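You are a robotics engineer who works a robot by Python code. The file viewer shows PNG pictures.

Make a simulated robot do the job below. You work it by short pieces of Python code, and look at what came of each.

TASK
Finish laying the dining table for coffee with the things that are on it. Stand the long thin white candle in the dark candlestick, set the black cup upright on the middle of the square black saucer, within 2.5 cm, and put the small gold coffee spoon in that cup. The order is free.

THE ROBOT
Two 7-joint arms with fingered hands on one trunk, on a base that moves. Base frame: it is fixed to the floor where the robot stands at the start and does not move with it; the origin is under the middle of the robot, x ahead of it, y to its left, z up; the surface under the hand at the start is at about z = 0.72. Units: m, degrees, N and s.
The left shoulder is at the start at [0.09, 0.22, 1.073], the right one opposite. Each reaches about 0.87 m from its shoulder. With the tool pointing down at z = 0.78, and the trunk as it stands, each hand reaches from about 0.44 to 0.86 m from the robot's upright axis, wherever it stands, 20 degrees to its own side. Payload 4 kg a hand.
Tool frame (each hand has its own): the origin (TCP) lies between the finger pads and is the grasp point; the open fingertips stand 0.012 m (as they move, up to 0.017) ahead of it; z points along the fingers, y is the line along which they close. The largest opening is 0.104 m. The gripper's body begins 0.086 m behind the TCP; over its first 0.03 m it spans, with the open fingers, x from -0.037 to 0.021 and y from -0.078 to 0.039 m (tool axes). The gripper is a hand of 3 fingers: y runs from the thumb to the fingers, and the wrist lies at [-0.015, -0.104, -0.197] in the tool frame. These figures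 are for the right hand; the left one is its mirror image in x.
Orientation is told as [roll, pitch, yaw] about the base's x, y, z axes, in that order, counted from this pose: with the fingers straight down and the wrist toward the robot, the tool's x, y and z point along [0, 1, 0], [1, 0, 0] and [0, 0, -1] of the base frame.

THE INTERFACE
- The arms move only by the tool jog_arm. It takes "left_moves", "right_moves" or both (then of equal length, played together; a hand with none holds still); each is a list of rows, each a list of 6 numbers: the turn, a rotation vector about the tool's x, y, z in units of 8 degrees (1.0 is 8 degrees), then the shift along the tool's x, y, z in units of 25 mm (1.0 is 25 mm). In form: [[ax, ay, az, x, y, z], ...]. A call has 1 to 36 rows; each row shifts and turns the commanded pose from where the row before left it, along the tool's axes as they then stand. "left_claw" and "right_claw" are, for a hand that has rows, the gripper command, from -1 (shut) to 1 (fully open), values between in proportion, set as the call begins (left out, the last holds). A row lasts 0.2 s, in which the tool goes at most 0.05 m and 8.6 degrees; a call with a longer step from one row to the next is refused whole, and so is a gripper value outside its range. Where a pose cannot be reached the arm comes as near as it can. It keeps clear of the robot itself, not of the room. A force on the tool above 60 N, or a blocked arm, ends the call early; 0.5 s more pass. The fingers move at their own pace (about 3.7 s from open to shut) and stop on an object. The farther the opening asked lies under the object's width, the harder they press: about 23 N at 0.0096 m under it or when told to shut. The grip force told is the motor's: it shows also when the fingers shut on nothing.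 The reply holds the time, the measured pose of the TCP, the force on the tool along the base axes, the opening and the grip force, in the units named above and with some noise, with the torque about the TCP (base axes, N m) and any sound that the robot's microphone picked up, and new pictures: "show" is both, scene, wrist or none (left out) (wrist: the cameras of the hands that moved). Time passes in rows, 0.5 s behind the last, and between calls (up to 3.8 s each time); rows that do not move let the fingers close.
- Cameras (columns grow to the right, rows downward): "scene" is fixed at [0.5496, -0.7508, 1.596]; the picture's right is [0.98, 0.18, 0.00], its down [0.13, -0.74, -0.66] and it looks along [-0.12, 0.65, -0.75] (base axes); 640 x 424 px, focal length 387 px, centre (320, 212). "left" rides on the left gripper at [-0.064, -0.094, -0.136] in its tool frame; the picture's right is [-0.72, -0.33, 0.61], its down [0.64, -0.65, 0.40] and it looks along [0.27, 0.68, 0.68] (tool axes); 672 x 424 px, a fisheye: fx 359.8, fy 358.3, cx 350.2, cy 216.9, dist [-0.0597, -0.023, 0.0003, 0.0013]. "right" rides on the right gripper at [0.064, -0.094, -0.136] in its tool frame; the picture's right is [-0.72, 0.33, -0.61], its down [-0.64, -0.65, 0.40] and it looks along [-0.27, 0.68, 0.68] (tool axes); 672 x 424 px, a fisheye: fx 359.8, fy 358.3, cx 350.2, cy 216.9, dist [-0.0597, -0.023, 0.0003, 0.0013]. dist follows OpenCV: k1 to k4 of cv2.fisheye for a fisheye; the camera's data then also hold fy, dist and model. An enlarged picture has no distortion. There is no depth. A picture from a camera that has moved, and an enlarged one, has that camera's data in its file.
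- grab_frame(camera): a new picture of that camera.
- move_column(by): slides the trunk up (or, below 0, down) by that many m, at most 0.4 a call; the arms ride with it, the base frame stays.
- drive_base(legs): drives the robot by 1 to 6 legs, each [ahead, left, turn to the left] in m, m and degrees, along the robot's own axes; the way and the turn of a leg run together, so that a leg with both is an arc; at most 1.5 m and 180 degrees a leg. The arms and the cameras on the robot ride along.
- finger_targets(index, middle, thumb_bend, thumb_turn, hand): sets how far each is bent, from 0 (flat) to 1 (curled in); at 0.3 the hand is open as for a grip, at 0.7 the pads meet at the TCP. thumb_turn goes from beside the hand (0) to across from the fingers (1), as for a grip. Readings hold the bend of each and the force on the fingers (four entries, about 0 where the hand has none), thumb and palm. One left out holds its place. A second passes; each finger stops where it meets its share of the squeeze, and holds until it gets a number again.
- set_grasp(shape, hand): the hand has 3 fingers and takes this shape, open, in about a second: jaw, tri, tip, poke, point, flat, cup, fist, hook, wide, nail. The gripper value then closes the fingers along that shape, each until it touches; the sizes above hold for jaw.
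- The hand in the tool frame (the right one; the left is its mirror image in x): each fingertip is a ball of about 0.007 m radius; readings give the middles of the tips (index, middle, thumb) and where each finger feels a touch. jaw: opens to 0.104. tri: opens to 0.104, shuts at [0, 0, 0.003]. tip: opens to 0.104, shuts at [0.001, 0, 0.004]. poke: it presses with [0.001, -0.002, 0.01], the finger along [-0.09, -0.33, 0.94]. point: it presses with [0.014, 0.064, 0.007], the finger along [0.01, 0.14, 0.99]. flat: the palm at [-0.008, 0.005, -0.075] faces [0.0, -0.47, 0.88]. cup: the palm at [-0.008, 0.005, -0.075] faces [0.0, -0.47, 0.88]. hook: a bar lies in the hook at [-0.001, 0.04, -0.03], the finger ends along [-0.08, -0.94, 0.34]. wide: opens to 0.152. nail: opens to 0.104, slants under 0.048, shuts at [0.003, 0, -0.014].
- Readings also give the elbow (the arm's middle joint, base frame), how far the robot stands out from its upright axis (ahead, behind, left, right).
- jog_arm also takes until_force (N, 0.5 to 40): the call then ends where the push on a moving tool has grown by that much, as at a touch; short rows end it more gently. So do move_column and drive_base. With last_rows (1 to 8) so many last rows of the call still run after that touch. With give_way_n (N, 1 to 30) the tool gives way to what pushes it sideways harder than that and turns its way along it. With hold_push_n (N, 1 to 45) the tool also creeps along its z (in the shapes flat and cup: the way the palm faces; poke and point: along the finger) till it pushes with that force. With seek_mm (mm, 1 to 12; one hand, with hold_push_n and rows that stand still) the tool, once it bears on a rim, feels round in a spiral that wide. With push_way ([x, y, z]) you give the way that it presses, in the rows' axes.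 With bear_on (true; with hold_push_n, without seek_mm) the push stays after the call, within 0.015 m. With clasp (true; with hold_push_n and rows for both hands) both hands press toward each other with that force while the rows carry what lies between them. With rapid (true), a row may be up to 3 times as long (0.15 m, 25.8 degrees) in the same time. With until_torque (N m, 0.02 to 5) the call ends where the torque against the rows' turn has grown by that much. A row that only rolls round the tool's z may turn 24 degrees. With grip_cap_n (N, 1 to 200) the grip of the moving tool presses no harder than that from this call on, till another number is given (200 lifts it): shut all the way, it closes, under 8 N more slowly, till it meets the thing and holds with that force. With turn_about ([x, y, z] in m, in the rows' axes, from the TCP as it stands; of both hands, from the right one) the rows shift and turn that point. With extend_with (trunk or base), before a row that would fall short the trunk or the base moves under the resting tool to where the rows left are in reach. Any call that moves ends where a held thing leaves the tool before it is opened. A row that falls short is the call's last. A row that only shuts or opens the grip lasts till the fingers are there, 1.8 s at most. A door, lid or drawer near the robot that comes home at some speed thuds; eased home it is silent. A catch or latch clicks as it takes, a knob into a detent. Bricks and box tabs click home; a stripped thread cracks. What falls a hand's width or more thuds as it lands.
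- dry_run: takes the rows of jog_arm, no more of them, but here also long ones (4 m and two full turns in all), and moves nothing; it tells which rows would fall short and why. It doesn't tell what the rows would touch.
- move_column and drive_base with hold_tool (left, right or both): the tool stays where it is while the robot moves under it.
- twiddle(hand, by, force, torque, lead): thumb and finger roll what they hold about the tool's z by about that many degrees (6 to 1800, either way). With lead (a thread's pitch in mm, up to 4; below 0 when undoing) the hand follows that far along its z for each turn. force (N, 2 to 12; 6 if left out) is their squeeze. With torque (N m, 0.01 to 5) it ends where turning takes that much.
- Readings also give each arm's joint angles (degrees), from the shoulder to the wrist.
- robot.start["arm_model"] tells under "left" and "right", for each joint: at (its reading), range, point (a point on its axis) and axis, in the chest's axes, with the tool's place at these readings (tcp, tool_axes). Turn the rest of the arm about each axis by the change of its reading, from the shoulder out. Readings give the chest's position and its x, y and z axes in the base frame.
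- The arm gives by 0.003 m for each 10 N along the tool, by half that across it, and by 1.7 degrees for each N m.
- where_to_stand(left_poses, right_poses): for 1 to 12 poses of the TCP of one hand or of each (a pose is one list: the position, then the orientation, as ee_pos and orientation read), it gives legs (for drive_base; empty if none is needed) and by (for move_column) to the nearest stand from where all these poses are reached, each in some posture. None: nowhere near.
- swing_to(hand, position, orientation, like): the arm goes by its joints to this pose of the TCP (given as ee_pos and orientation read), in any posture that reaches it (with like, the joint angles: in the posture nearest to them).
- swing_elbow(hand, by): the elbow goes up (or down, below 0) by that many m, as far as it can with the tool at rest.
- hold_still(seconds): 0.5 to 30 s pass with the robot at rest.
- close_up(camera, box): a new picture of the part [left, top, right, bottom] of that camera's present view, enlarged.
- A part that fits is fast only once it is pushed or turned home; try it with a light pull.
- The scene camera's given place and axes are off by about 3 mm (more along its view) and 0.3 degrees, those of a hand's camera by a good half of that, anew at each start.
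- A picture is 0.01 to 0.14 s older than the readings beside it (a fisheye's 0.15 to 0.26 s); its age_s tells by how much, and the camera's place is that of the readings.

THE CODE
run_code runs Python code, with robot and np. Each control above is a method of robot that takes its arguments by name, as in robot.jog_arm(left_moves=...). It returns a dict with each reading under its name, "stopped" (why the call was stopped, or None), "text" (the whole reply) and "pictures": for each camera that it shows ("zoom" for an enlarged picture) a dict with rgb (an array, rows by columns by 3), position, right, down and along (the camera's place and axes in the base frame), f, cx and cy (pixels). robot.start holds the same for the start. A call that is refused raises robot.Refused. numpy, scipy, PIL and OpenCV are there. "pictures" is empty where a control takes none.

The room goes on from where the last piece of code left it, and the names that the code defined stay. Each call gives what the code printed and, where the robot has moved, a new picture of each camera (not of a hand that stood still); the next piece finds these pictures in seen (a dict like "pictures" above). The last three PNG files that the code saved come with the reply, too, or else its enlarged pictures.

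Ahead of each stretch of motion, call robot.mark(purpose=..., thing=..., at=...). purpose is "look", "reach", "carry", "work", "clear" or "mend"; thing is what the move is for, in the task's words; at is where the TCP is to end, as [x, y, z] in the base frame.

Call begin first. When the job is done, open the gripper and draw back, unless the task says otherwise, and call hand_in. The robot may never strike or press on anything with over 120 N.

Request:
begin()

```text
The code runs in /workdir/runs/start0.
clock: 0.0
left_ee_pos: [0.6104, -0.0375, 1.0323]
left_orientation: [0.1, 0.1, 0.1]
left_ft_force: [-0.7, -0.4, 0.2]
left_moment: [-0.01, 0.03, 0.0]
left_opening: 0.1038
left_grip_force: 0.1
left_shape: jaw
left_bend: [0.3, 0.3, 0.3, 0.97]
left_finger forces: [0.0, 0.0, 0.1, 0.0, 0.1, 0.1]
left_fingertips: [[-0.0062, 0.0585, 0.0026], [0.0107, 0.059, 0.0045], [0.0001, -0.0595, 0.0021]]
left_joint angles: [76.5, 12.6, -26.2, 87.5, 27.8, -115.4, 48.9]
left_elbow: [0.4061, 0.195, 1.0177]
right_ee_pos: [0.3961, -0.341, 1.0397]
right_orientation: [0.0, 0.0, 0.0]
right_ft_force: [-0.5, -0.2, 0.9]
right_moment: [-0.03, -0.02, 0.0]
right_opening: 0.1038
right_grip_force: 0.0
right_shape: jaw
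right_bend: [0.3, 0.3, 0.3, 0.97]
right_finger forces: [0.0, 0.1, 0.0, 0.1, 0.0, 0.0]
right_fingertips: [[0.0059, 0.058, 0.0034], [-0.0111, 0.0588, 0.004], [0.0006, -0.0593, 0.002]]
right_joint angles: [46.9, 140.6, -32.5, 135.4, 117.7, -46.8, 29.2]
right_elbow: [-0.0152, -0.4479, 1.2704]
trunk travel left (down, up): [-0.473, 0.467]
robot x, y, heading: [-0.0005, 0.0014, 0.1]
stands out: [0.687, 0.306, 0.306, 0.529]
chest position: [0.0021, -0.0018, 1.057]
chest axes: [[1.0, 0.0, -0.0021], [0.0, 1.0, 0.0016], [0.0021, -0.0016, 1.0]]
at 0 s; pictures: scene, right, left
```

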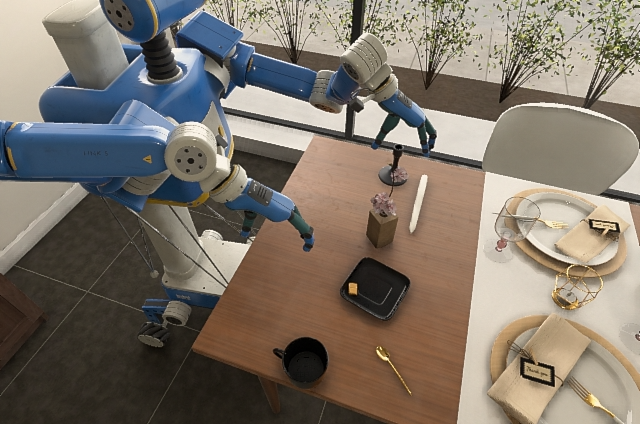

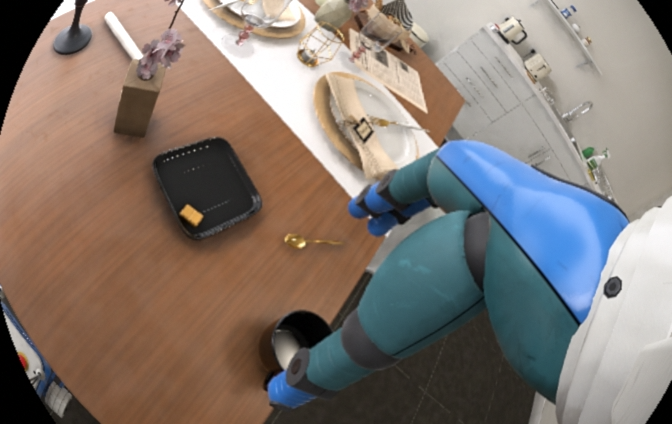

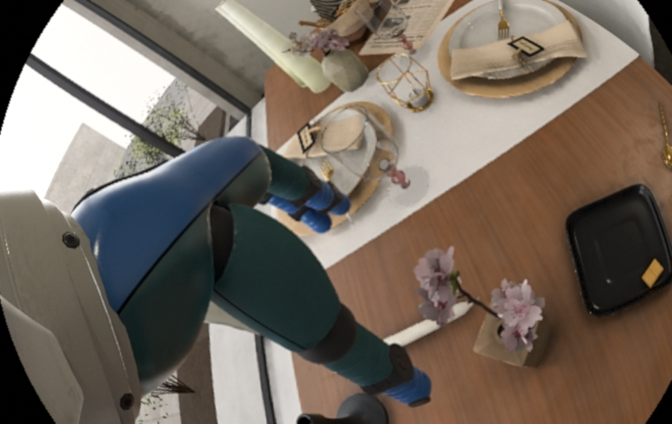

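```python
import numpy as np, json
from PIL import Image
print(robot.start.keys())
print(robot.start['arm_model'])
for k,p in robot.start['pictures'].items():
    print(k,{a:(b if a!='rgb' else b.shape) for a,b in p.items()})
z1=robot.close_up(camera='scene',box=[350,130,460,250])
z2=robot.close_up(camera='scene',box=[260,320,345,395])
z3=robot.close_up(camera='scene',box=[325,245,430,330])
print(z1['text']); print({a:(b if a!='rgb' else b.shape) for a,b in z1['pictures']['zoom'].items()})
```

```text
dict_keys(['stopped', 'text', 'clock', 'left_ee_pos', 'left_orientation', 'left_ft_force', 'left_moment', 'left_opening', 'left_grip_force', 'left_shape', 'left_bend', 'left_finger forces', 'left_fingertips', 'left_joint angles', 'left_elbow', 'right_ee_pos', 'right_orientation', 'right_ft_force', 'right_moment', 'right_opening', 'right_grip_force', 'right_shape', 'right_bend', 'right_finger forces', 'right_fingertips', 'right_joint angles', 'right_elbow', 'trunk travel left (down, up)', 'robot x, y, heading', 'stands out', 'chest position', 'chest axes', 'pictures', 'arm_model'])
{'left': {'at': [76.52, 12.57, -26.18, 87.46, 27.76, -115.36, 48.85], 'range': [[-66.0, 170.0], [-23.0, 147.0], [-147.0, 147.0], [2.0, 144.0], [-164.0, 164.0], [-115.0, 115.0], [-172.0, 172.0]], 'point': [[0.0678, 0.1567, 0.0008], [0.0879, 0.222, 0.0159], [0.181, 0.2212, -0.0075], [0.4034, 0.1989, -0.0407], [0.4544, 0.13, 0.0229], [0.5014, -0.0177, 0.1755], [0.5346, -0.0178, 0.1317]], 'axis': [[0.0006, -0.9558, -0.294], [0.2311, -0.2859, 0.93], [-0.9698, 0.0086, 0.2437], [-0.1717, -0.7338, -0.6573], [-0.216, 0.679, -0.7017], [-0.5996, -0.6594, -0.4535], [-0.6038, 0.0008, 0.7972]], 'slides': [False, False, False, False, False, False, False], 'tcp': [0.6064, -0.0331, -0.0214], 'tool_axes': [[-0.001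, 1.0, -0.0018], [1.0, 0.001, 0.0025], [0.0025, -0.0018, -1.0]]}, 'right': {'at': [46.91, 140.57, -32.54, 135.39, 117.65, -46.78, 29.17], 'range': [[-66.0, 170.0], [-23.0, 147.0], [-147.0, 147.0], [2.0, 144.0], [-164.0, 164.0], [-115.0, 115.0], [-172.0, 172.0]], 'point': [[0.0678, -0.1533, 0.0013], [0.0829, -0.2214, 0.0077], [0.0442, -0.2872, 0.0658], [-0.019, -0.4465, 0.2131], [0.0861, -0.4288, 0.2176], [0.2866, -0.3517, 0.1825], [0.3198, -0.3518, 0.1387]], 'axis': [[-0.0006, -0.9549, 0.297], [-0.6817, -0.2169, -0.6988], [-0.4031, -0.6857, 0.6061], [-0.1482, 0.7024, 0.6961], [0.9211, 0.3542, -0.1613], [0.3876, -0.8728, 0.2966], [0.6047, -0.0021, -0.7965]], 'slides': [False, False, False, False, False, False, False], 'tcp': [0.3918, -0.3371, -0.0144], 'tool_axes': [[0.0008, 1.0, -0.0021], [1.0, -0.0008, 0.0036], [0.0036, -0.0021, -1.0]]}}
scene {'position': array([ 0.5496, -0.7508,  1.596 ]), 'right': array([0.9842, 0.1769, 0.    ]), 'down': array([ 0.133 , -0.7399, -0.6595]), 'along': array([-0.1167,  0.6491, -0.7517]), 'f': 386.9, 'cx': 320.0, 'cy': 212.0, 'age_s': 0.07, 'rgb': (424, 640, 3)}
right {'position': array([ 0.3022, -0.2768,  1.1761]), 'right': array([ 0.3262, -0.7206,  0.6118]), 'down': array([-0.6535, -0.6396, -0.4047]), 'along': array([ 0.6829, -0.2678, -0.6796]), 'f': 359.8, 'cx': 350.2, 'cy': 216.9, 'fy': 358.3, 'dist': array([-0.0597, -0.023 ,  0.0003,  0.0013]), 'model': 'fisheye', 'age_s': 0.219, 'rgb': (424, 672, 3)}
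left {'position': array([ 0.5156, -0.1002,  1.1689]), 'right': array([-0.325 , -0.7198, -0.6134]), 'down': array([-0.6537,  0.6397, -0.4042]), 'along': array([ 0.6834,  0.2697, -0.6784]), 'f': 359.8, 'cx': 350.2, 'cy': 216.9, 'fy': 358.3, 'dist': array([-0.0597, -0.023 ,  0.0003,  0.0013]), 'model': 'fisheye', 'age_s': 0.192, 'rgb': (424, 672, 3)}
3.53 times; it has an f, cx and cy of its own
{'position': array([ 0.5496, -0.7508,  1.596 ]), 'right': array([0.9842, 0.1769, 0.    ]), 'down': array([ 0.133 , -0.7399, -0.6595]), 'along': array([-0.1167,  0.6491, -0.7517]), 'f': 1366.9, 'cx': 19.7, 'cy': 289.7, 'age_s': 0.07, 'rgb': (424, 640, 3)}
at 0 s; pictures: 002_zoom.png, 003_zoom.png, 004_zoom.png
```

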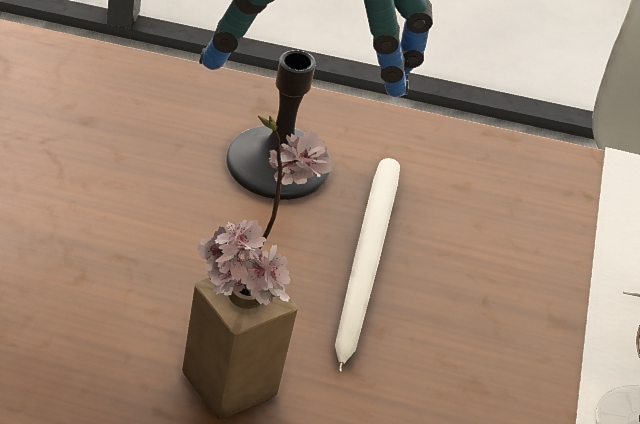

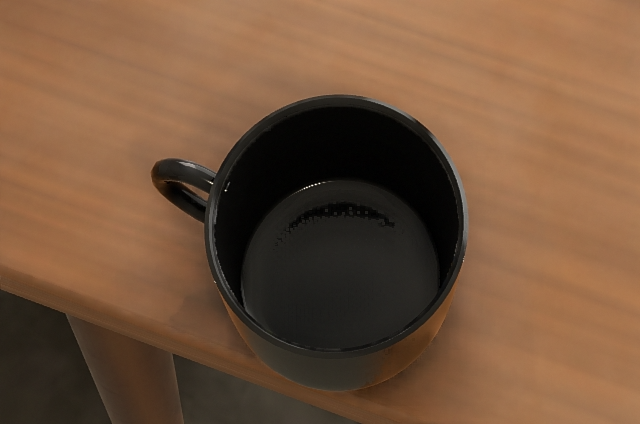

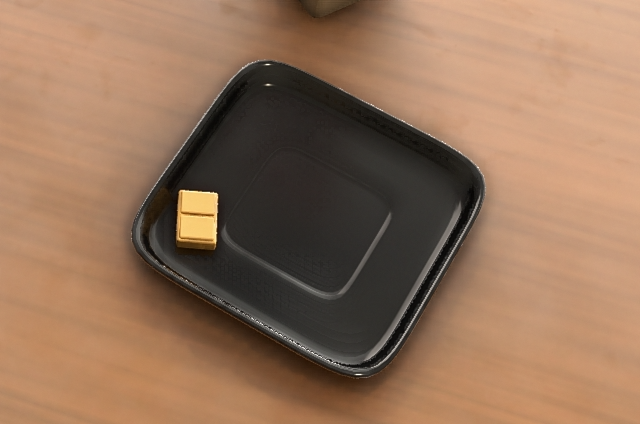

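```python
import cv2
from scipy.spatial.transform import Rotation as Rot
def ray(p,u,v):
    if p.get('model')=='fisheye':
        K=np.array([[p['f'],0,p['cx']],[0,p['fy'],p['cy']],[0,0,1.]])
        x,y=cv2.fisheye.undistortPoints(np.array([[[u,v]]],float),K,np.array(p['dist']))[0,0]
    else:
        x=(u-p['cx'])/p['f']; y=(v-p['cy'])/p.get('fy',p['f'])
    d=np.array(p['right'])*x+np.array(p['down'])*y+np.array(p['along'])
    return np.array(p['position']),d/np.linalg.norm(d)
def onz(p,u,v,z):
    o,d=ray(p,u,v); return o+d*(z-o[2])/d[2]
def proj(p,X):
    X=np.atleast_2d(np.array(X,float))-np.array(p['position'])
    c=np.stack([X@np.array(p['right']),X@np.array(p['down']),X@np.array(p['along'])],1)
    if p.get('model')=='fisheye':
        r=np.hypot(c[:,0],c[:,1]); th=np.arctan2(r,c[:,2]); k=p['dist']
        td=th*(1+k[0]*th**2+k[1]*th**4+k[2]*th**6+k[3]*th**8)
        return np.stack([p['cx']+p['f']*td*c[:,0]/r,p['cy']+p['fy']*td*c[:,1]/r],1)
    return np.stack([p['cx']+p['f']*c[:,0]/c[:,2],p['cy']+p.get('fy',p['f'])*c[:,1]/c[:,2]],1)
def tri(*obs):
    A=np.zeros((3,3));b=np.zeros(3);rs=[]
    for p,u,v in obs:
        o,d=ray(p,u,v);M=np.eye(3)-np.outer(d,d);A+=M;b+=M@o;rs.append((o,M))
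    X=np.linalg.solve(A,b)
    return X,[round(float(np.linalg.norm(M@(X-o))),4) for o,M in rs]
def zoom(cam,box):
    return robot.close_up(camera=cam,box=box)['pictures']['zoom']
np.set_printoptions(precision=4,suppress=True)
Z1,Z2,Z3=[z['pictures']['zoom'] for z in (z1,z2,z3)]
S0=robot.start['pictures']
R1=zoom('right',[30,0,200,140])
R2=zoom('right',[135,120,285,250])
R3=zoom('right',[235,215,365,400])
```

```text
at 0 s; pictures: 005_zoom.png, 006_zoom.png, 007_zoom.png
```

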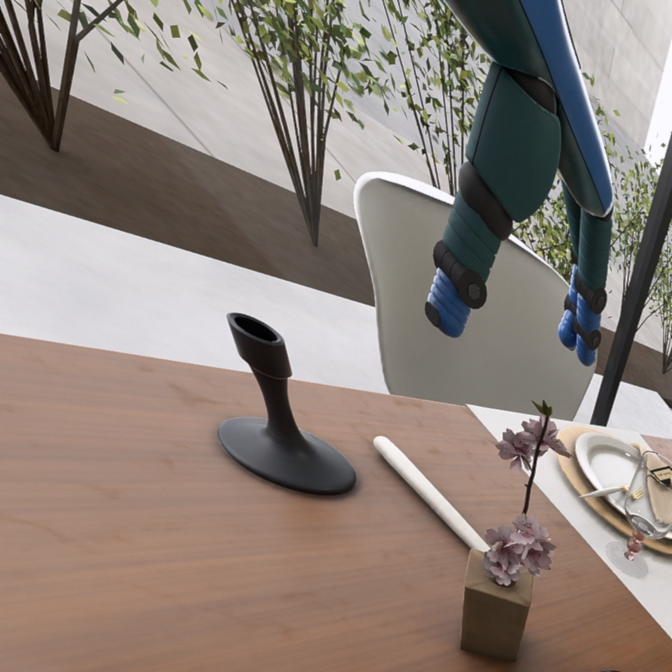

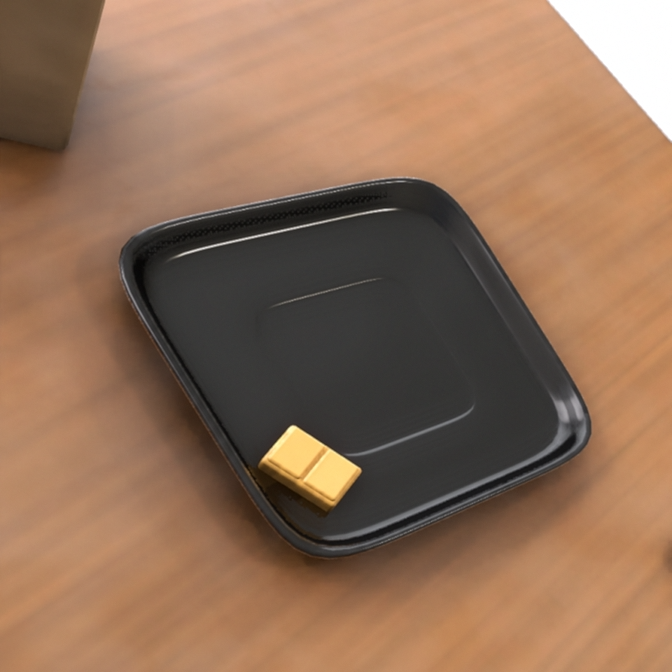

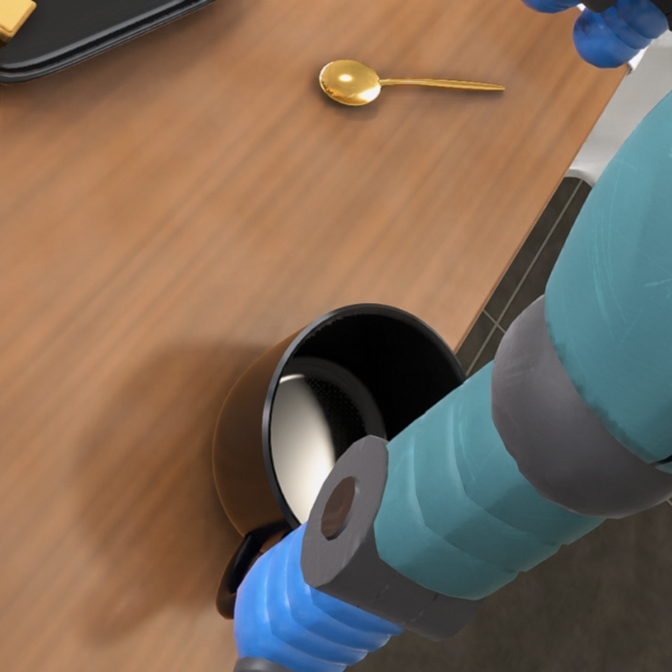

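```python
Z4=zoom('scene',[355,335,435,405])
L1=zoom('left',[280,290,490,424])
L2=zoom('left',[400,230,570,390])
```

```text
at 0 s; pictures: 008_zoom.png, 009_zoom.png, 010_zoom.png
```

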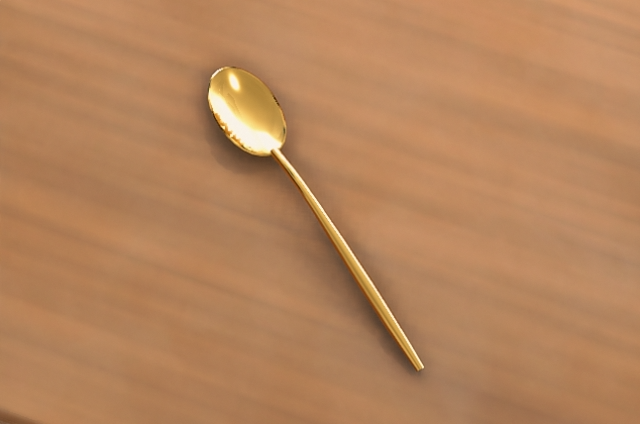

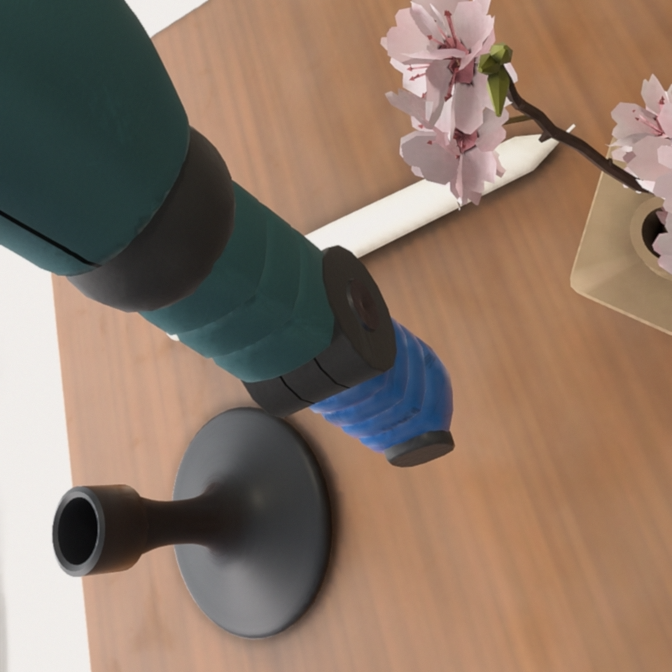

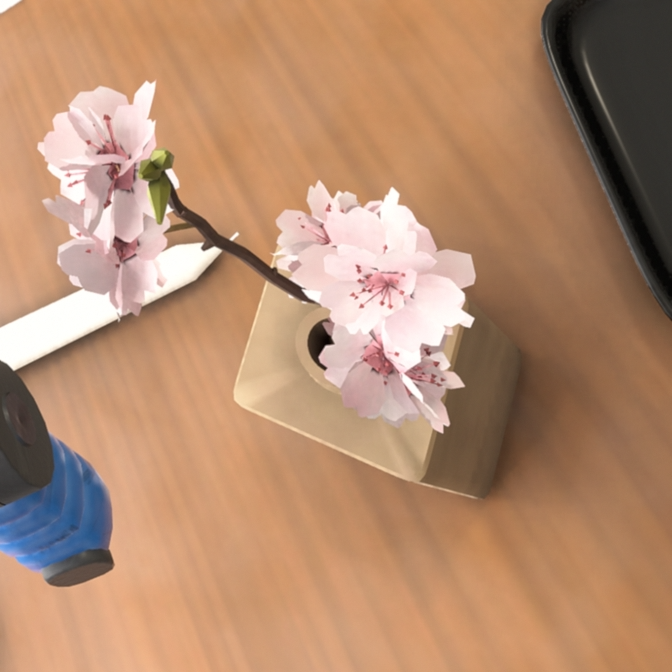

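```python
print('stick top',tri((Z1,296.5,61),(R1,255,329),(L1,77,531)))
print('stick top s/l',tri((Z1,296.5,61),(L1,77,531)))
print('stick top r/l',tri((R1,255,329),(L1,77,531)))
print('stick base',tri((Z1,279,161),(R1,287,456),(L1,252,523)))
print('wick',tri((Z1,341,371),(L1,574,126),(L2,238,234)))
print('candle tip',tri((Z1,342.5,362),(L1,558,141)))
print('candle butt',tri((Z1,389.5,162),(R1,378,440)))
print('bud',tri((Z1,268,122),(R1,543,408),(L1,496,62)))
print('spoon end',tri((Z4,421,368),(R3,504,88)))
print('spoon neck',tri((Z4,275,151),(R3,381,82)))
print('spoon tip',tri((Z4,220,68),(R3,319,80)))
print('sweet',tri((Z3,179,190),(R2,292,425)),tri((Z3,217,192),(R2,292,425)),tri((Z3,216,240),(R2,361,468)),tri((Z3,177,238),(R2,333,503)))
print('vase corner', tri((Z1,233,335),(L2,423,482)), tri((Z1,196,283),(L2,235,400)),tri((Z1,222,418),(R2,65,149)))
print('flower up',tri((Z1,300,158),(R1,530,442),(L1,445,90)))
print('flower low',tri((Z1,245,260),(R1,518,548),(L2,375,300)))
for z in (0.72,):
    print('table corner',onz(S0['scene'],192,350,z),onz(S0['scene'],313,137,z),onz(S0['scene'],485,173,z),onz(S0['scene'],458,423,z),onz(S0['scene'],370,423,z))
```

```text
stick top (array([0.6225, 0.207 , 0.84  ]), [0.0032, 0.0009, 0.0026])
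stick top s/l (array([0.6228, 0.2075, 0.8389]), [0.0029, 0.0029])
stick top r/l (array([0.6258, 0.2126, 0.837 ]), [0.0002, 0.0002])
stick base (array([0.6228, 0.2121, 0.7164]), [0.0023, 0.0029, 0.0007])
wick (array([ 0.6878, -0.0365,  0.725 ]), [0.0035, 0.0019, 0.0016])
candle tip (array([ 0.6876, -0.0256,  0.7221]), [0.0017, 0.0017])
candle butt (array([0.722 , 0.2137, 0.7299]), [0.002, 0.002])
bud (array([ 0.5921, -0.0733,  1.0098]), [0.0031, 0.0005, 0.0032])
spoon end (array([ 0.6984, -0.4709,  0.7223]), [0.0018, 0.0018])
spoon neck (array([ 0.6429, -0.4052,  0.7261]), [0.0019, 0.0019])
spoon tip (array([ 0.6203, -0.3771,  0.725 ]), [0.0017, 0.0017])
sweet (array([ 0.5368, -0.2327,  0.7496]), [0.0079, 0.0079]) (array([ 0.5521, -0.2258,  0.7317]), [0.0015, 0.0015]) (array([ 0.5547, -0.2543,  0.7329]), [0.0014, 0.0014]) (array([ 0.5357, -0.2561,  0.7328]), [0.0019, 0.0019])
vase corner (array([ 0.5833, -0.0399,  0.7495]), [0.0116, 0.0116]) (array([ 0.5837, -0.0253,  0.8108]), [0.027, 0.027]) (array([ 0.5947, -0.0963,  0.7183]), [0.0009, 0.0009])
flower up (array([ 0.6182, -0.0506,  0.9628]), [0.0033, 0.0016, 0.0027])
flower low (array([ 0.5916, -0.0771,  0.8838]), [0.0023, 0.0028, 0.0015])
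table corner [ 0.1991 -0.4609  0.72  ] [0.3245 0.3575 0.72  ] [0.9199 0.2708 0.72  ] [ 0.7915 -0.5075  0.72  ] [ 0.615  -0.5392  0.72  ]
at 0 s; pictures: none, as the robot has not moved
```

```python
from scipy.optimize import least_squares
def fitcircle(obs,x0,fixz=None):
    def f(q):
        z=q[3] if fixz is None else fixz
        return [np.linalg.norm(onz(p,u,v,z)[:2]-q[:2])-q[2] for p,pts in obs for u,v in pts]
    r=least_squares(f,x0 if fixz is None else x0[:3]); return r.x,np.abs(r.fun).max()
rimS=[(338,95),(400,109),(445,152),(468,225),(445,303),(400,342),(335,358),(270,341),(225,297),(205,228),(225,158),(275,111)]
rimR=[(365,303),(410,314),(445,345),(465,375),(320,317),(285,353),(268,390),(262,430),(268,475),(285,515)]
print('cup rim',fitcircle([(Z2,rimS),(R3,rimR)],[0.47,-0.46,0.048,0.8]))
for z in (0.79,0.795,0.8,0.805,0.81):
    print(z,fitcircle([(Z2,rimS)],[0.47,-0.46,0.048],z),fitcircle([(R3,rimR)],[0.47,-0.46,0.048],z))
print('handle',onz(Z2,153,172,0.78))
Z5=zoom('scene',[375,135,435,195])
L3=zoom('left',[285,380,345,424])
Z6=zoom('scene',[390,170,450,240])
```

```text
cup rim (array([ 0.4672, -0.4584,  0.049 ,  0.7854]), np.float64(0.002086363394938888))
0.79 (array([ 0.4668, -0.4606,  0.0483]), np.float64(0.0007635698922597092)) (array([ 0.4669, -0.4544,  0.0476]), np.float64(0.0005223828142718948))
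0.795 (array([ 0.4673, -0.4624,  0.048 ]), np.float64(0.0007588332754867241)) (array([ 0.4647, -0.4521,  0.047 ]), np.float64(0.0005156173956220103))
0.8 (array([ 0.4678, -0.4642,  0.0477]), np.float64(0.0007540966093513221)) (array([ 0.4626, -0.4498,  0.0464]), np.float64(0.0005088530952123346))
0.805 (array([ 0.4684, -0.466 ,  0.0474]), np.float64(0.0007493598653700237)) (array([ 0.4605, -0.4475,  0.0458]), np.float64(0.0005020882244280364))
0.81 (array([ 0.4689, -0.4678,  0.0471]), np.float64(0.0007446230133221834)) (array([ 0.4583, -0.4452,  0.0452]), np.float64(0.0004953233408851385))
handle [ 0.3936 -0.451   0.78  ]
at 0 s; pictures: 011_zoom.png, 012_zoom.png, 013_zoom.png
```

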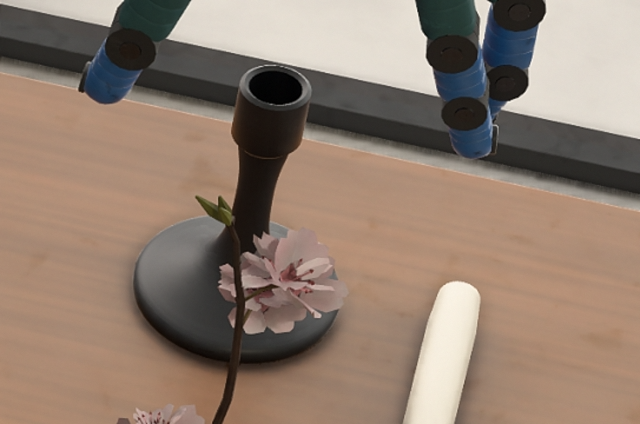

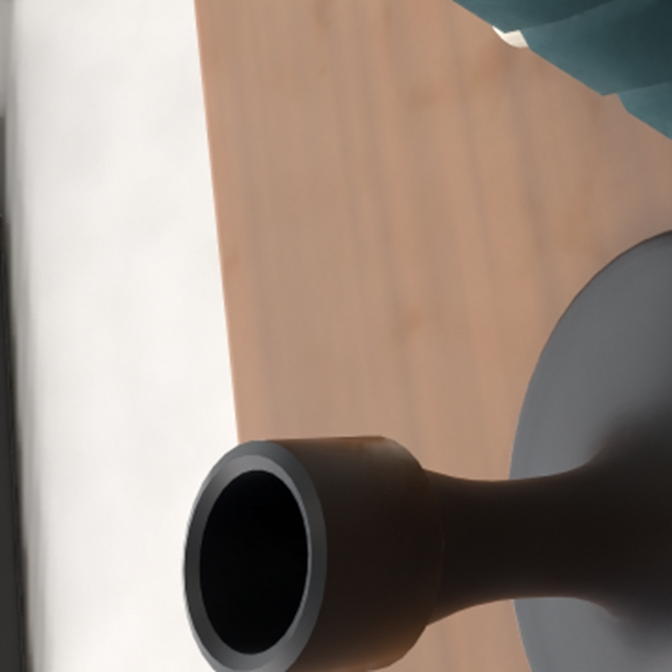

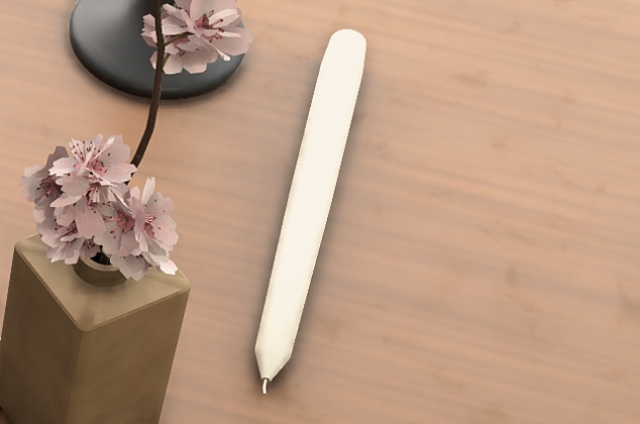

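```python
holeL=[(260,470),(290,485),(305,520),(308,560),(300,605),(280,640),(250,654),(220,638),(203,600),(200,560),(208,518),(230,482)]
holeS=[(273,69),(295,76),(303,89),(293,102),(276,105),(256,99),(248,85),(256,73)]
for z in (0.834,0.837,0.84):
    print(z,fitcircle([(L3,holeL)],[0.62,0.21,0.012],z),fitcircle([(Z5,holeS)],[0.62,0.21,0.012],z))
baseL=[(252,407),(300,432),(325,480),(331,530),(320,590),(290,628),(255,638),(210,620),(182,575),(175,490),(190,445),(220,415)]
baseR=[(218,432),(240,417),(330,447),(356,480),(335,494),(290,488),(250,470),(228,450)]
baseS=[(134,280),(150,243),(190,219),(150,322),(200,352),(260,361),(310,345),(335,318)]
for z in (0.718,0.722,0.726):
    print(z,fitcircle([(L1,baseL)],[0.62,0.21,0.05],z),fitcircle([(R1,baseR)],[0.62,0.21,0.05],z),fitcircle([(Z5,baseS)],[0.62,0.21,0.05],z))
# candle outline
im=Z6['rgb'].astype(int)
m=(im[:,:,1]>205)&(im[:,:,2]>175)
for v in range(30,380,15):
    us=np.where(m[v,250:380])[0]+250
    if len(us)>2:
        a=onz(Z6,us.min()-.5,v,0.729);b=onz(Z6,us.max()+.5,v,0.729)
        print(v,(a+b)/2,round(np.linalg.norm(a-b)*np.cos(np.radians(18)),4))
# saucer
for n,(a,b) in dict(c1=((262,60),(124,245)),c2=((482,172),(432,181)),c3=((368,377),(591,445)),c4=((132,245),(318,556))).items():
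    print(n,tri((Z3,*a),(R2,*b)))
```

```text
0.834 (array([0.6269, 0.2148, 0.0118]), np.float64(0.0002606641086956626)) (array([0.6223, 0.21  , 0.0121]), np.float64(0.00033886378542416495))
0.837 (array([0.6259, 0.212 , 0.0117]), np.float64(0.0002583291038549193)) (array([0.622 , 0.2062, 0.012 ]), np.float64(0.00033752965595792474))
0.84 (array([0.6249, 0.2091, 0.0116]), np.float64(0.000255994097838207)) (array([0.6218, 0.2024, 0.012 ]), np.float64(0.00033619516605099854))
0.718 (array([0.6258, 0.2116, 0.0489]), np.float64(0.0009426715185258602)) (array([0.6266, 0.2127, 0.0487]), np.float64(0.002589238237833351)) (array([0.6221, 0.207 , 0.0484]), np.float64(0.001183120026820264))
0.722 (array([0.6248, 0.2088, 0.0484]), np.float64(0.000934308056816581)) (array([0.6237, 0.2085, 0.0482]), np.float64(0.002566627525572407)) (array([0.6218, 0.2026, 0.0481]), np.float64(0.0011777299396522126))
0.726 (array([0.6239, 0.206 , 0.048 ]), np.float64(0.0009259458156383044)) (array([0.6209, 0.2042, 0.0478]), np.float64(0.0025440178371830754)) (array([0.6214, 0.1982, 0.0479]), np.float64(0.001172340048338695))
30 [0.721  0.2159 0.729 ] 0.0082
45 [0.721 0.204 0.729] 0.0193
60 [0.7189 0.192  0.729 ] 0.0212
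75 [0.7174 0.1802 0.729 ] 0.0221
90 [0.7159 0.1685 0.729 ] 0.0219
105 [0.7139 0.1569 0.729 ] 0.0218
120 [0.7119 0.1454 0.729 ] 0.0217
135 [0.7105 0.1341 0.729 ] 0.0216
150 [0.7085 0.1229 0.729 ] 0.0214
165 [0.7069 0.1119 0.729 ] 0.0208
180 [0.7052 0.1009 0.729 ] 0.0212
195 [0.7034 0.0901 0.729 ] 0.0211
210 [0.7018 0.0794 0.729 ] 0.0205
225 [0.7002 0.0689 0.729 ] 0.0199
240 [0.6986 0.0585 0.729 ] 0.0193
255 [0.6968 0.0481 0.729 ] 0.0192
270 [0.6953 0.0379 0.729 ] 0.0186
285 [0.6938 0.0278 0.729 ] 0.018
300 [0.692  0.0178 0.729 ] 0.018
315 [0.6905 0.008  0.729 ] 0.0174
330 [ 0.6891 -0.0018  0.729 ] 0.0168
345 [ 0.6876 -0.0114  0.729 ] 0.0163
360 [ 0.6867 -0.0209  0.729 ] 0.0095
375 [ 0.685  -0.0304  0.729 ] 0.0049
c1 (array([ 0.5666, -0.142 ,  0.7352]), [0.0019, 0.0019])
c2 (array([ 0.6847, -0.193 ,  0.7373]), [0.0018, 0.0018])
c3 (array([ 0.6336, -0.3161,  0.733 ]), [0.0003, 0.0003])
c4 (array([ 0.5142, -0.2652,  0.735 ]), [0.0021, 0.0021])
at 0 s; pictures: none, as the robot has not moved
```

```python
def adj(p,d):
    q=dict(p); R=Rot.from_rotvec(np.radians(d[3:6])).as_matrix()
    q['position']=np.array(p['position'])+d[:3]
    for k in('right','down','along'): q[k]=R@np.array(p[k])
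    return q
pts={'top':[(0,Z5,275.5,87),(1,R1,255,329),(2,L3,254,562)],
'wick':[(0,Z6,264,393),(2,L2,238,234)],
'bud':[(0,Z1,268,122),(1,R1,543,408),(2,L1,496,62)],
'send':[(0,Z4,421,368),(1,R3,504,88)],
'sneck':[(0,Z4,275,151),(1,R3,381,82)],
'sw1':[(0,Z3,217,192),(1,R2,292,425)],'sw2':[(0,Z3,216,240),(1,R2,361,468)],'sw3':[(0,Z3,177,238),(1,R2,333,503)],'sw4':[(0,Z3,179,190),(1,R2,262,461)],
'vc':[(0,Z1,222,418),(1,R2,65,149)],
'ctip':[(0,Z6,266,379),(2,L2,221,250)]}
L4=zoom('left',[560,170,672,320])
L5=zoom('left',[630,90,672,180])
R4=zoom('right',[95,0,195,140])
```

```text
at 0 s; pictures: 014_zoom.png, 015_zoom.png, 016_zoom.png
```

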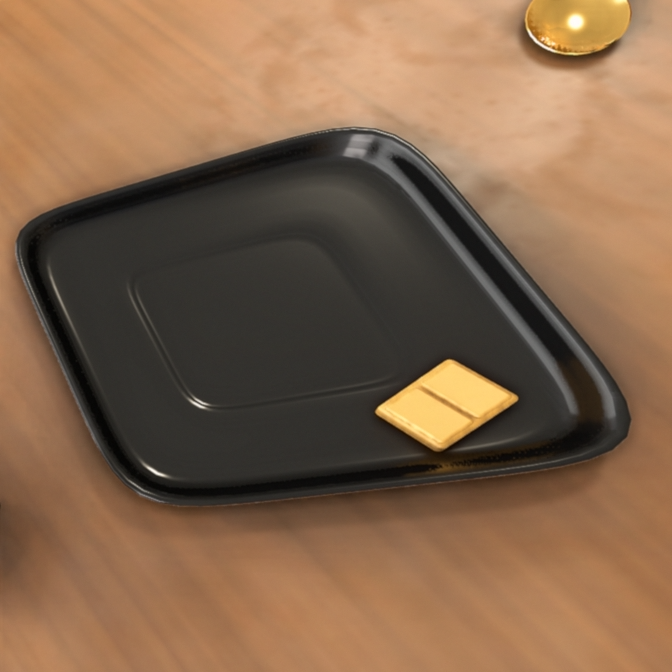

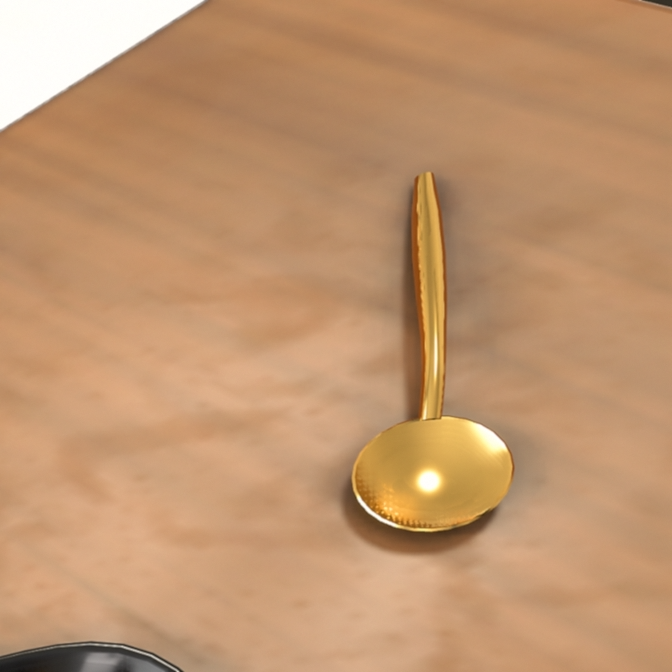

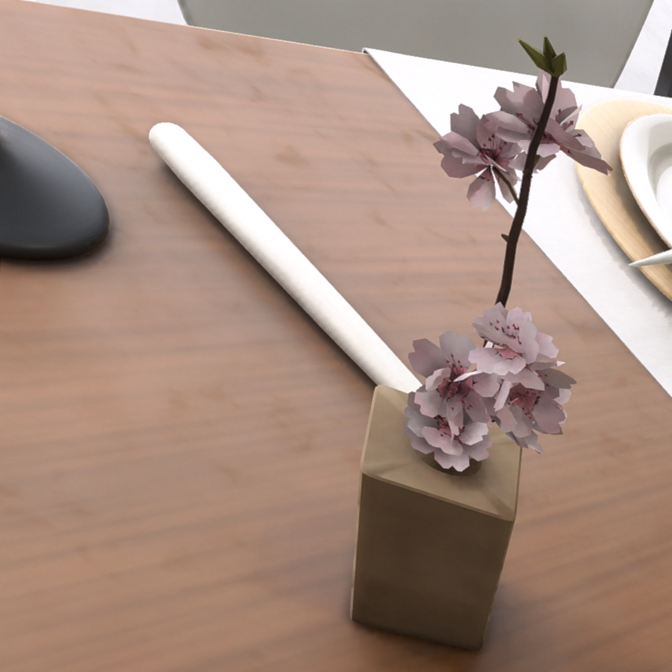

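```python
pts['send'].append((2,L5,426,173)); pts['sneck'].append((2,L5,431,419))
pts['sw1'].append((2,L4,375,411));pts['sw2'].append((2,L4,449,358));pts['sw3'].append((2,L4,519,397));pts['sw4'].append((2,L4,440,452))
pts['cloth']=[(0,Z1,605,148),(1,R4,364,49)]
pts['v1']=[(0,Z6,16,242),(1,R4,376,386),(2,L2,235,400)]
pts['v2']=[(0,Z6,81,331),(1,R4,515,520)]
pts['thorn']=[(1,R4,503,237),(2,L2,203,249)]
pts['v1']=[(0,Z6,16,242),(1,R4,361,472),(2,L2,423,482)]
for k,o in pts.items(): print(k,tri(*[(p,u,v) for c,p,u,v in o]))
```

```text
top (array([0.6233, 0.2081, 0.839 ]), [0.0029, 0.0012, 0.002])
wick (array([ 0.6865, -0.037 ,  0.7255]), [0.0027, 0.0027])
bud (array([ 0.5921, -0.0733,  1.0098]), [0.0031, 0.0005, 0.0032])
send (array([ 0.7002, -0.4709,  0.7224]), [0.0033, 0.001, 0.0031])
sneck (array([ 0.6445, -0.405 ,  0.7251]), [0.0031, 0.001, 0.0022])
sw1 (array([ 0.5537, -0.2247,  0.7294]), [0.0027, 0.0009, 0.0019])
sw2 (array([ 0.5563, -0.254 ,  0.7318]), [0.0025, 0.0008, 0.0023])
sw3 (array([ 0.5371, -0.2558,  0.7317]), [0.0029, 0.0014, 0.002])
sw4 (array([ 0.5344, -0.2267,  0.7291]), [0.0028, 0.0012, 0.0016])
vc (array([ 0.5947, -0.0963,  0.7183]), [0.0009, 0.0009])
ctip (array([ 0.6872, -0.0256,  0.7216]), [0.002, 0.002])
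cloth (array([0.9237, 0.2821, 0.7191]), [0.0028, 0.0028])
v1 (array([ 0.5606, -0.052 ,  0.8238]), [0.0017, 0.0008, 0.0012])
v2 (array([ 0.5917, -0.0996,  0.8273]), [0.002, 0.002])
thorn (array([ 0.6103, -0.0568,  0.932 ]), [0.0001, 0.0001])
at 0 s; pictures: none, as the robot has not moved
```

```python
keys=[k for k in pts if k not in('vc','bud')]
X0=np.array([tri(*[(p,u,v) for c,p,u,v in pts[k]])[0] for k in keys])
sig=np.array([[.003]*3+[.3]*3,[.0017]*3+[.2]*3,[.0017]*3+[.2]*3])
def res(q):
    D=q[:18].reshape(3,6);X=q[18:].reshape(-1,3);r=list((D/sig).ravel())
    for k,x in zip(keys,X):
        for c,p,u,v in pts[k]:
            r+=list((proj(adj(p,D[c]),x)[0]-[u,v])/(p['f']*0.001))
    return r
sol=least_squares(res,np.r_[np.zeros(18),X0.ravel()],x_scale='jac',loss='soft_l1')
D=sol.x[:18].reshape(3,6);print(D)
for k,x in zip(keys,sol.x[18:].reshape(-1,3)): print(k,x,tri(*[(adj(p,D[c]),u,v) for c,p,u,v in pts[k]])[1])
aS=lambda p:adj(p,D[0]); aR=lambda p:adj(p,D[1]); aL=lambda p:adj(p,D[2])
print('cup rim',fitcircle([(aS(Z2),rimS),(aR(R3),rimR)],[0.47,-0.46,0.048,0.8]))
print('stick base',fitcircle([(aS(Z5),baseS),(aR(R1),baseR),(aL(L1),baseL)],[0.62,0.21,0.048,0.72]))
print('butt',tri((aS(Z6),349,42),(aR(R4),165,138)))
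def ortho(p,c,half,z,n=500):
    g=np.linspace(half,-half,n); xx,yy=np.meshgrid(g+c[0],g+c[1],indexing='ij')
    uv=proj(p,np.stack([xx.ravel(),yy.ravel(),np.full(n*n,z)],1)).astype(np.float32).reshape(n,n,2)
    return cv2.remap(p['rgb'],uv[...,0],uv[...,1],cv2.INTER_LINEAR)
def gam(a,g=0.6): return (255*(a/255.)**g).astype(np.uint8)
ims=[gam(ortho(p,(0.6,-0.228),0.1,0.735)) for p in (aS(Z3),aR(R2),aL(L4))]
for i in ims:
    cv2.drawMarker(i,(250,250),(255,0,0),cv2.MARKER_CROSS,20); cv2.circle(i,(250,250),int(0.0485*2500),(0,255,0),1)
Image.fromarray(np.hstack(ims)).save('o.png')
Image.fromarray(gam(Z2['rgb'],0.5)).save('o2.png')
Image.fromarray(gam(R3['rgb'],0.5)).save('o3.png')
```

```text
[[ 0.0006 -0.0001  0.0007  0.1168 -0.2087  0.1132]
 [ 0.      0.0007 -0.0002 -0.1004 -0.048   0.0105]
 [-0.0003 -0.0006 -0.      0.0691  0.1398 -0.0608]]
top [0.6246 0.2108 0.8378] [0.0003, 0.0001, 0.0004]
wick [ 0.6866 -0.0368  0.7284] [0.0002, 0.0002]
send [ 0.7007 -0.4701  0.7236] [0.0001, 0.0004, 0.0005]
sneck [ 0.6448 -0.404   0.7261] [0.0001, 0.0003, 0.0003]
sw1 [ 0.5541 -0.2242  0.7305] [0.0002, 0.0004, 0.0003]
sw2 [ 0.5568 -0.2536  0.733 ] [0.0003, 0.0005, 0.0004]
sw3 [ 0.5374 -0.2552  0.7337] [0.0003, 0.0004, 0.0002]
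sw4 [ 0.5345 -0.2259  0.7306] [0.0001, 0.0006, 0.0006]
ctip [ 0.6868 -0.0256  0.7245] [0.0005, 0.0005]
cloth [0.927  0.2865 0.7182] [0.0002, 0.0002]
v1 [ 0.5604 -0.0521  0.825 ] [0.0008, 0.0005, 0.0005]
v2 [ 0.5936 -0.0975  0.827 ] [0.0004, 0.0004]
thorn [ 0.6091 -0.0575  0.9327] [0.0001, 0.0001]
cup rim (array([ 0.4693, -0.4571,  0.0486,  0.7851]), np.float64(0.00080982049126338))
stick base (array([0.6242, 0.2092, 0.0484, 0.7208]), np.float64(0.002849086709141767))
butt (array([0.7255, 0.2157, 0.7262]), [0.0002, 0.0002])
at 0 s; pictures: o.png, o2.png, o3.png
```

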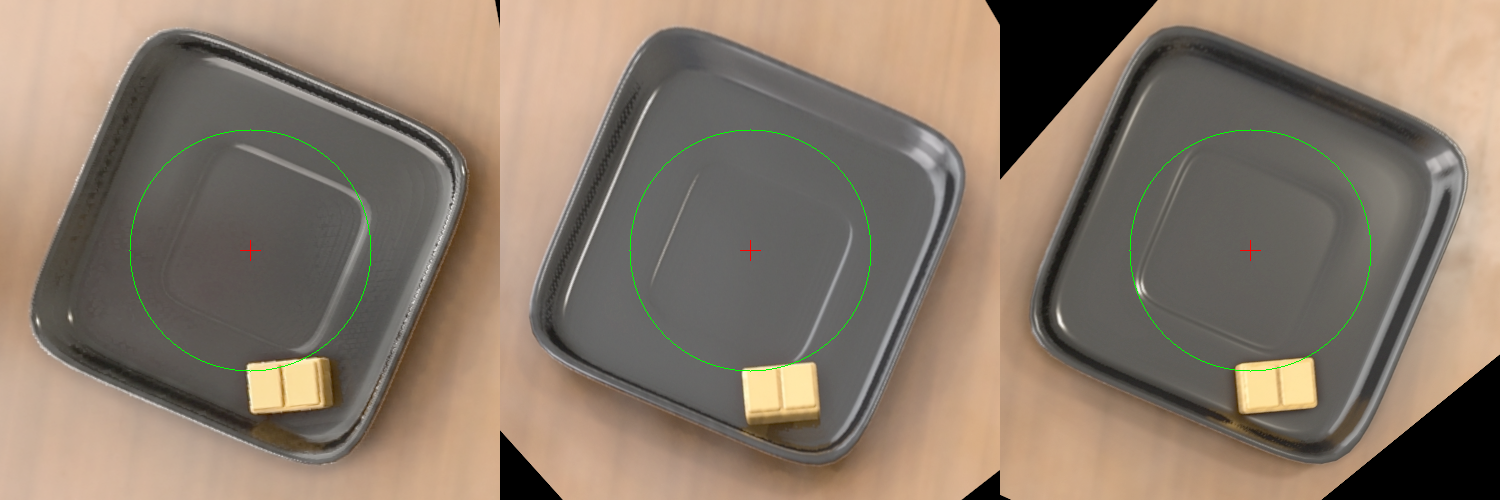

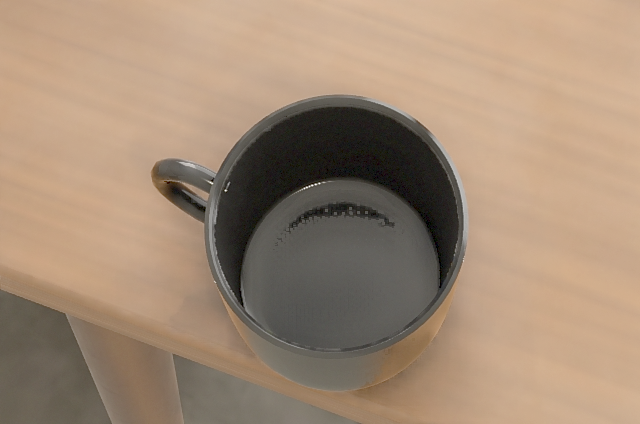

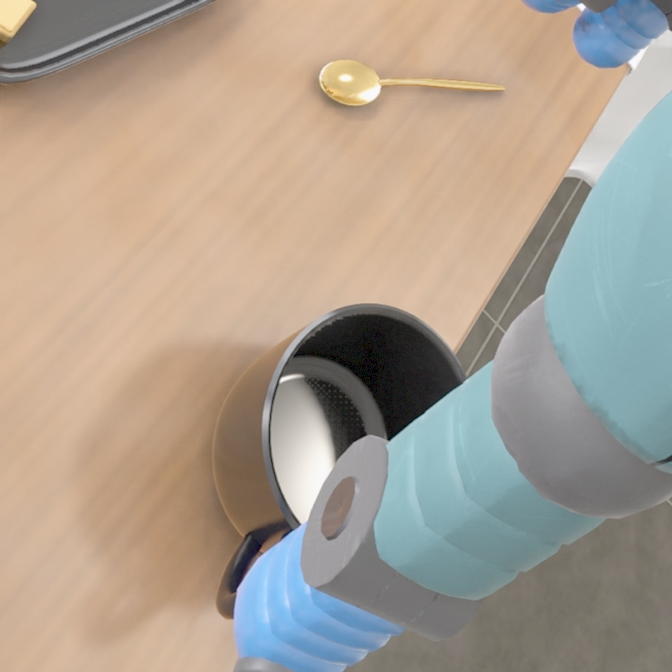

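```python
from scipy.interpolate import BSpline
R0=np.array([[0,1,0],[1,0,0],[0,0,-1.]]).T
def RPY(r,p,y): return Rot.from_euler('xyz',[r,p,y],degrees=True).as_matrix()@R0
def toRPY(R): return Rot.from_matrix(R@R0.T).as_euler('xyz',degrees=True)
last=robot.start
def pose(h,r=None):
    r=r or last
    return np.array(r[h+'_ee_pos'],float),RPY(*r[h+'_orientation'])
def path(ctrl,step=0.035,astep=7.0,nmin=3,ease=True):
    """smooth B-spline through first and last of the control poses"""
    P=np.array([c[0] for c in ctrl],float);Rm=ctrl[len(ctrl)//2][1]
    V=np.array([Rot.from_matrix(Rm.T@c[1]).as_rotvec() for c in ctrl])
    n=len(ctrl);k=min(2,n-1)
    t=np.r_[[0]*k,np.linspace(0,1,n-k+1),[1]*k]
    sp=BSpline(t,np.c_[P,V],k);u=np.linspace(0,1,600);Q=sp(u)
    ds=np.maximum(np.linalg.norm(np.diff(Q[:,:3],axis=0),axis=1)/step,np.degrees(np.linalg.norm(np.diff(Q[:,3:],axis=0),axis=1))/astep)+1e-9
    s=np.r_[0,np.cumsum(ds)]
    N=max(nmin,int(np.ceil(s[-1])))
    while True:
        i=np.arange(N);w=np.minimum(1,np.minimum((i+1)/2.5,(N-i)/3.0)) if ease else np.ones(N)
        if w.max()/w.sum()*s[-1]<=1: break
        N+=1
    q=sp(np.interp(np.r_[0,np.cumsum(w)]/w.sum()*s[-1],s,u))
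    return [(a[:3],Rm@Rot.from_rotvec(a[3:]).as_matrix()) for a in q]
def rows(ps):
    out=[]
    for (p0,Ra),(p1,Rb) in zip(ps[:-1],ps[1:]):
        out.append([float(x) for x in np.r_[np.degrees(Rot.from_matrix(Ra.T@Rb).as_rotvec())/8,Ra.T@(p1-p0)/0.025]])
    return out
def brief(r,h):
    print('t',r['clock'],'stopped',r['stopped'])
    for k in ('ee_pos','orientation','ft_force','moment','opening','grip_force','finger forces','fingertips','joint angles','elbow'):
        print(' ',k,r.get(h+'_'+k))
    for k in r:
        if k not in robot.start and k!='pictures': print(' *',k,r[k])
    print('  chest',r.get('chest position'))
def jog(h,rw,claw=None,**kw):
    global last
    a={h+'_moves':rw}
    if claw is not None: a[h+'_claw']=claw
    last=robot.jog_arm(**a,**kw);brief(last,h);return last
def dry(h,rw):
    print(robot.dry_run(**{h+'_moves':rw})['text'])
C=[]
for v in range(60,340,10):
    us=np.where(m[v,250:380])[0]+250
    C.append(onz(aS(Z6),(us.min()+us.max())/2,v,0.7275 - 0.002*(v-60)/280))
C=np.array(C);cf=np.polyfit(C[:,1],C[:,0],1);print(cf,np.degrees(np.arctan(cf[0])),np.polyval(cf,0.115))
yawc=-np.degrees(np.arctan(cf[0]));Rg=RPY(0,0,yawc);G=np.array([np.polyval(cf,0.115),0.115,0.735])
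def Rside(a):
    a=np.radians(a);return np.array([[0,0,-1],[np.sin(a),np.cos(a),0],[np.cos(a),-np.sin(a),0]]).T
SOCK=np.array([0.6248,0.211,0.8378])
p0,Ra=pose('left')
for a in (60,75,90):
    dry('left',rows([(p0,Ra),(G+[0,0,.25],Rg),(G,Rg),(G+[0,0,.1],Rg),(SOCK+[0,0,0.14],Rside(a)),(SOCK+[0,0,0.07],Rside(a)),(SOCK+[0,0,0.08]-0.1*Rside(a)[:,2],Rside(a))]))
print('handle low',tri((aS(Z2),205,216),(aR(R3),240,545)),'handle up',tri((aS(Z2),211,182),(aR(R3),290,535)))
print('cup bottom',np.linalg.norm(onz(aR(R3),213,440,0.722)[:2]-[0.4693,-0.4571]),np.linalg.norm(onz(aS(Z2),345,391,0.722)[:2]-[0.4693,-0.4571]))
```

```text
[0.1538 0.6916] 8.741186910717934 0.7092597048040064
every row is in reach
left fingertips at the last pose, as now bent (base frame): [[0.626, 0.326, 0.925], [0.627, 0.326, 0.908], [0.524, 0.268, 0.919]]
every row is in reach
left fingertips at the last pose, as now bent (base frame): [[0.655, 0.322, 0.925], [0.656, 0.321, 0.908], [0.542, 0.292, 0.919]]
every row is in reach
left fingertips at the last pose, as now bent (base frame): [[0.682, 0.31, 0.925], [0.683, 0.309, 0.908], [0.565, 0.311, 0.919]]
handle low (array([ 0.4173, -0.4465,  0.7417]), [0.0041, 0.0041]) handle up (array([ 0.4206, -0.4472,  0.7777]), [0.0023, 0.0023])
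cup bottom 0.03956124313210281 0.040685379876426994
at 0 s; pictures: scene
```

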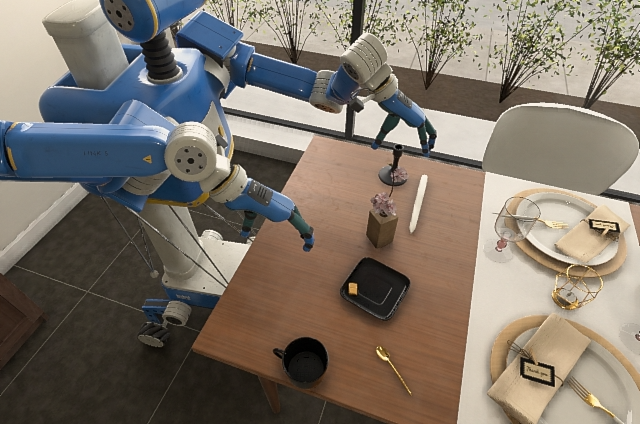

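```python
robot.mark(purpose='reach',thing='long thin white candle',at=[float(x) for x in G])
ps=path([(p0,Ra),(np.r_[G[:2],1.035],Rg),(np.r_[G[:2],0.90],Rg),(np.r_[G[:2],0.768],Rg)])
r=jog('left',rows(ps),claw=-0.05);cmdL=ps[-1];print(cmdL[0],toRPY(cmdL[1]))
A1=zoom('left',[230,170,470,400]);A2=zoom('scene',[370,140,470,240]);A3=zoom('right',[60,0,180,100])
```

```text
t 4.0 stopped None
  ee_pos [0.7082, 0.1168, 0.7687]
  orientation [0.1, 0.1, -8.5]
  ft_force [0.6, -0.8, -0.2]
  moment [-0.01, 0.0, -0.01]
  opening 0.0483
  grip_force 0.1
  finger forces [0.0, 0.1, 0.0, 0.1, 0.0, 0.0]
  fingertips [[-0.0059, 0.0305, 0.0039], [0.0106, 0.0323, 0.0039], [-0.0002, -0.0318, 0.003]]
  joint angles [49.0, 27.0, -31.0, 78.1, 30.8, -73.9, 28.0]
  elbow [0.3416, 0.3153, 0.8969]
 * left joints allow a turn about the tool's z of [80.0, -90.0]
  chest [0.0025, 0.0, 1.0581]
[0.7093 0.115  0.768 ] [ 0.      0.     -8.7412]
at 4 s; pictures: scene, left, 022_zoom.png, 023_zoom.png, 024_zoom.png
```

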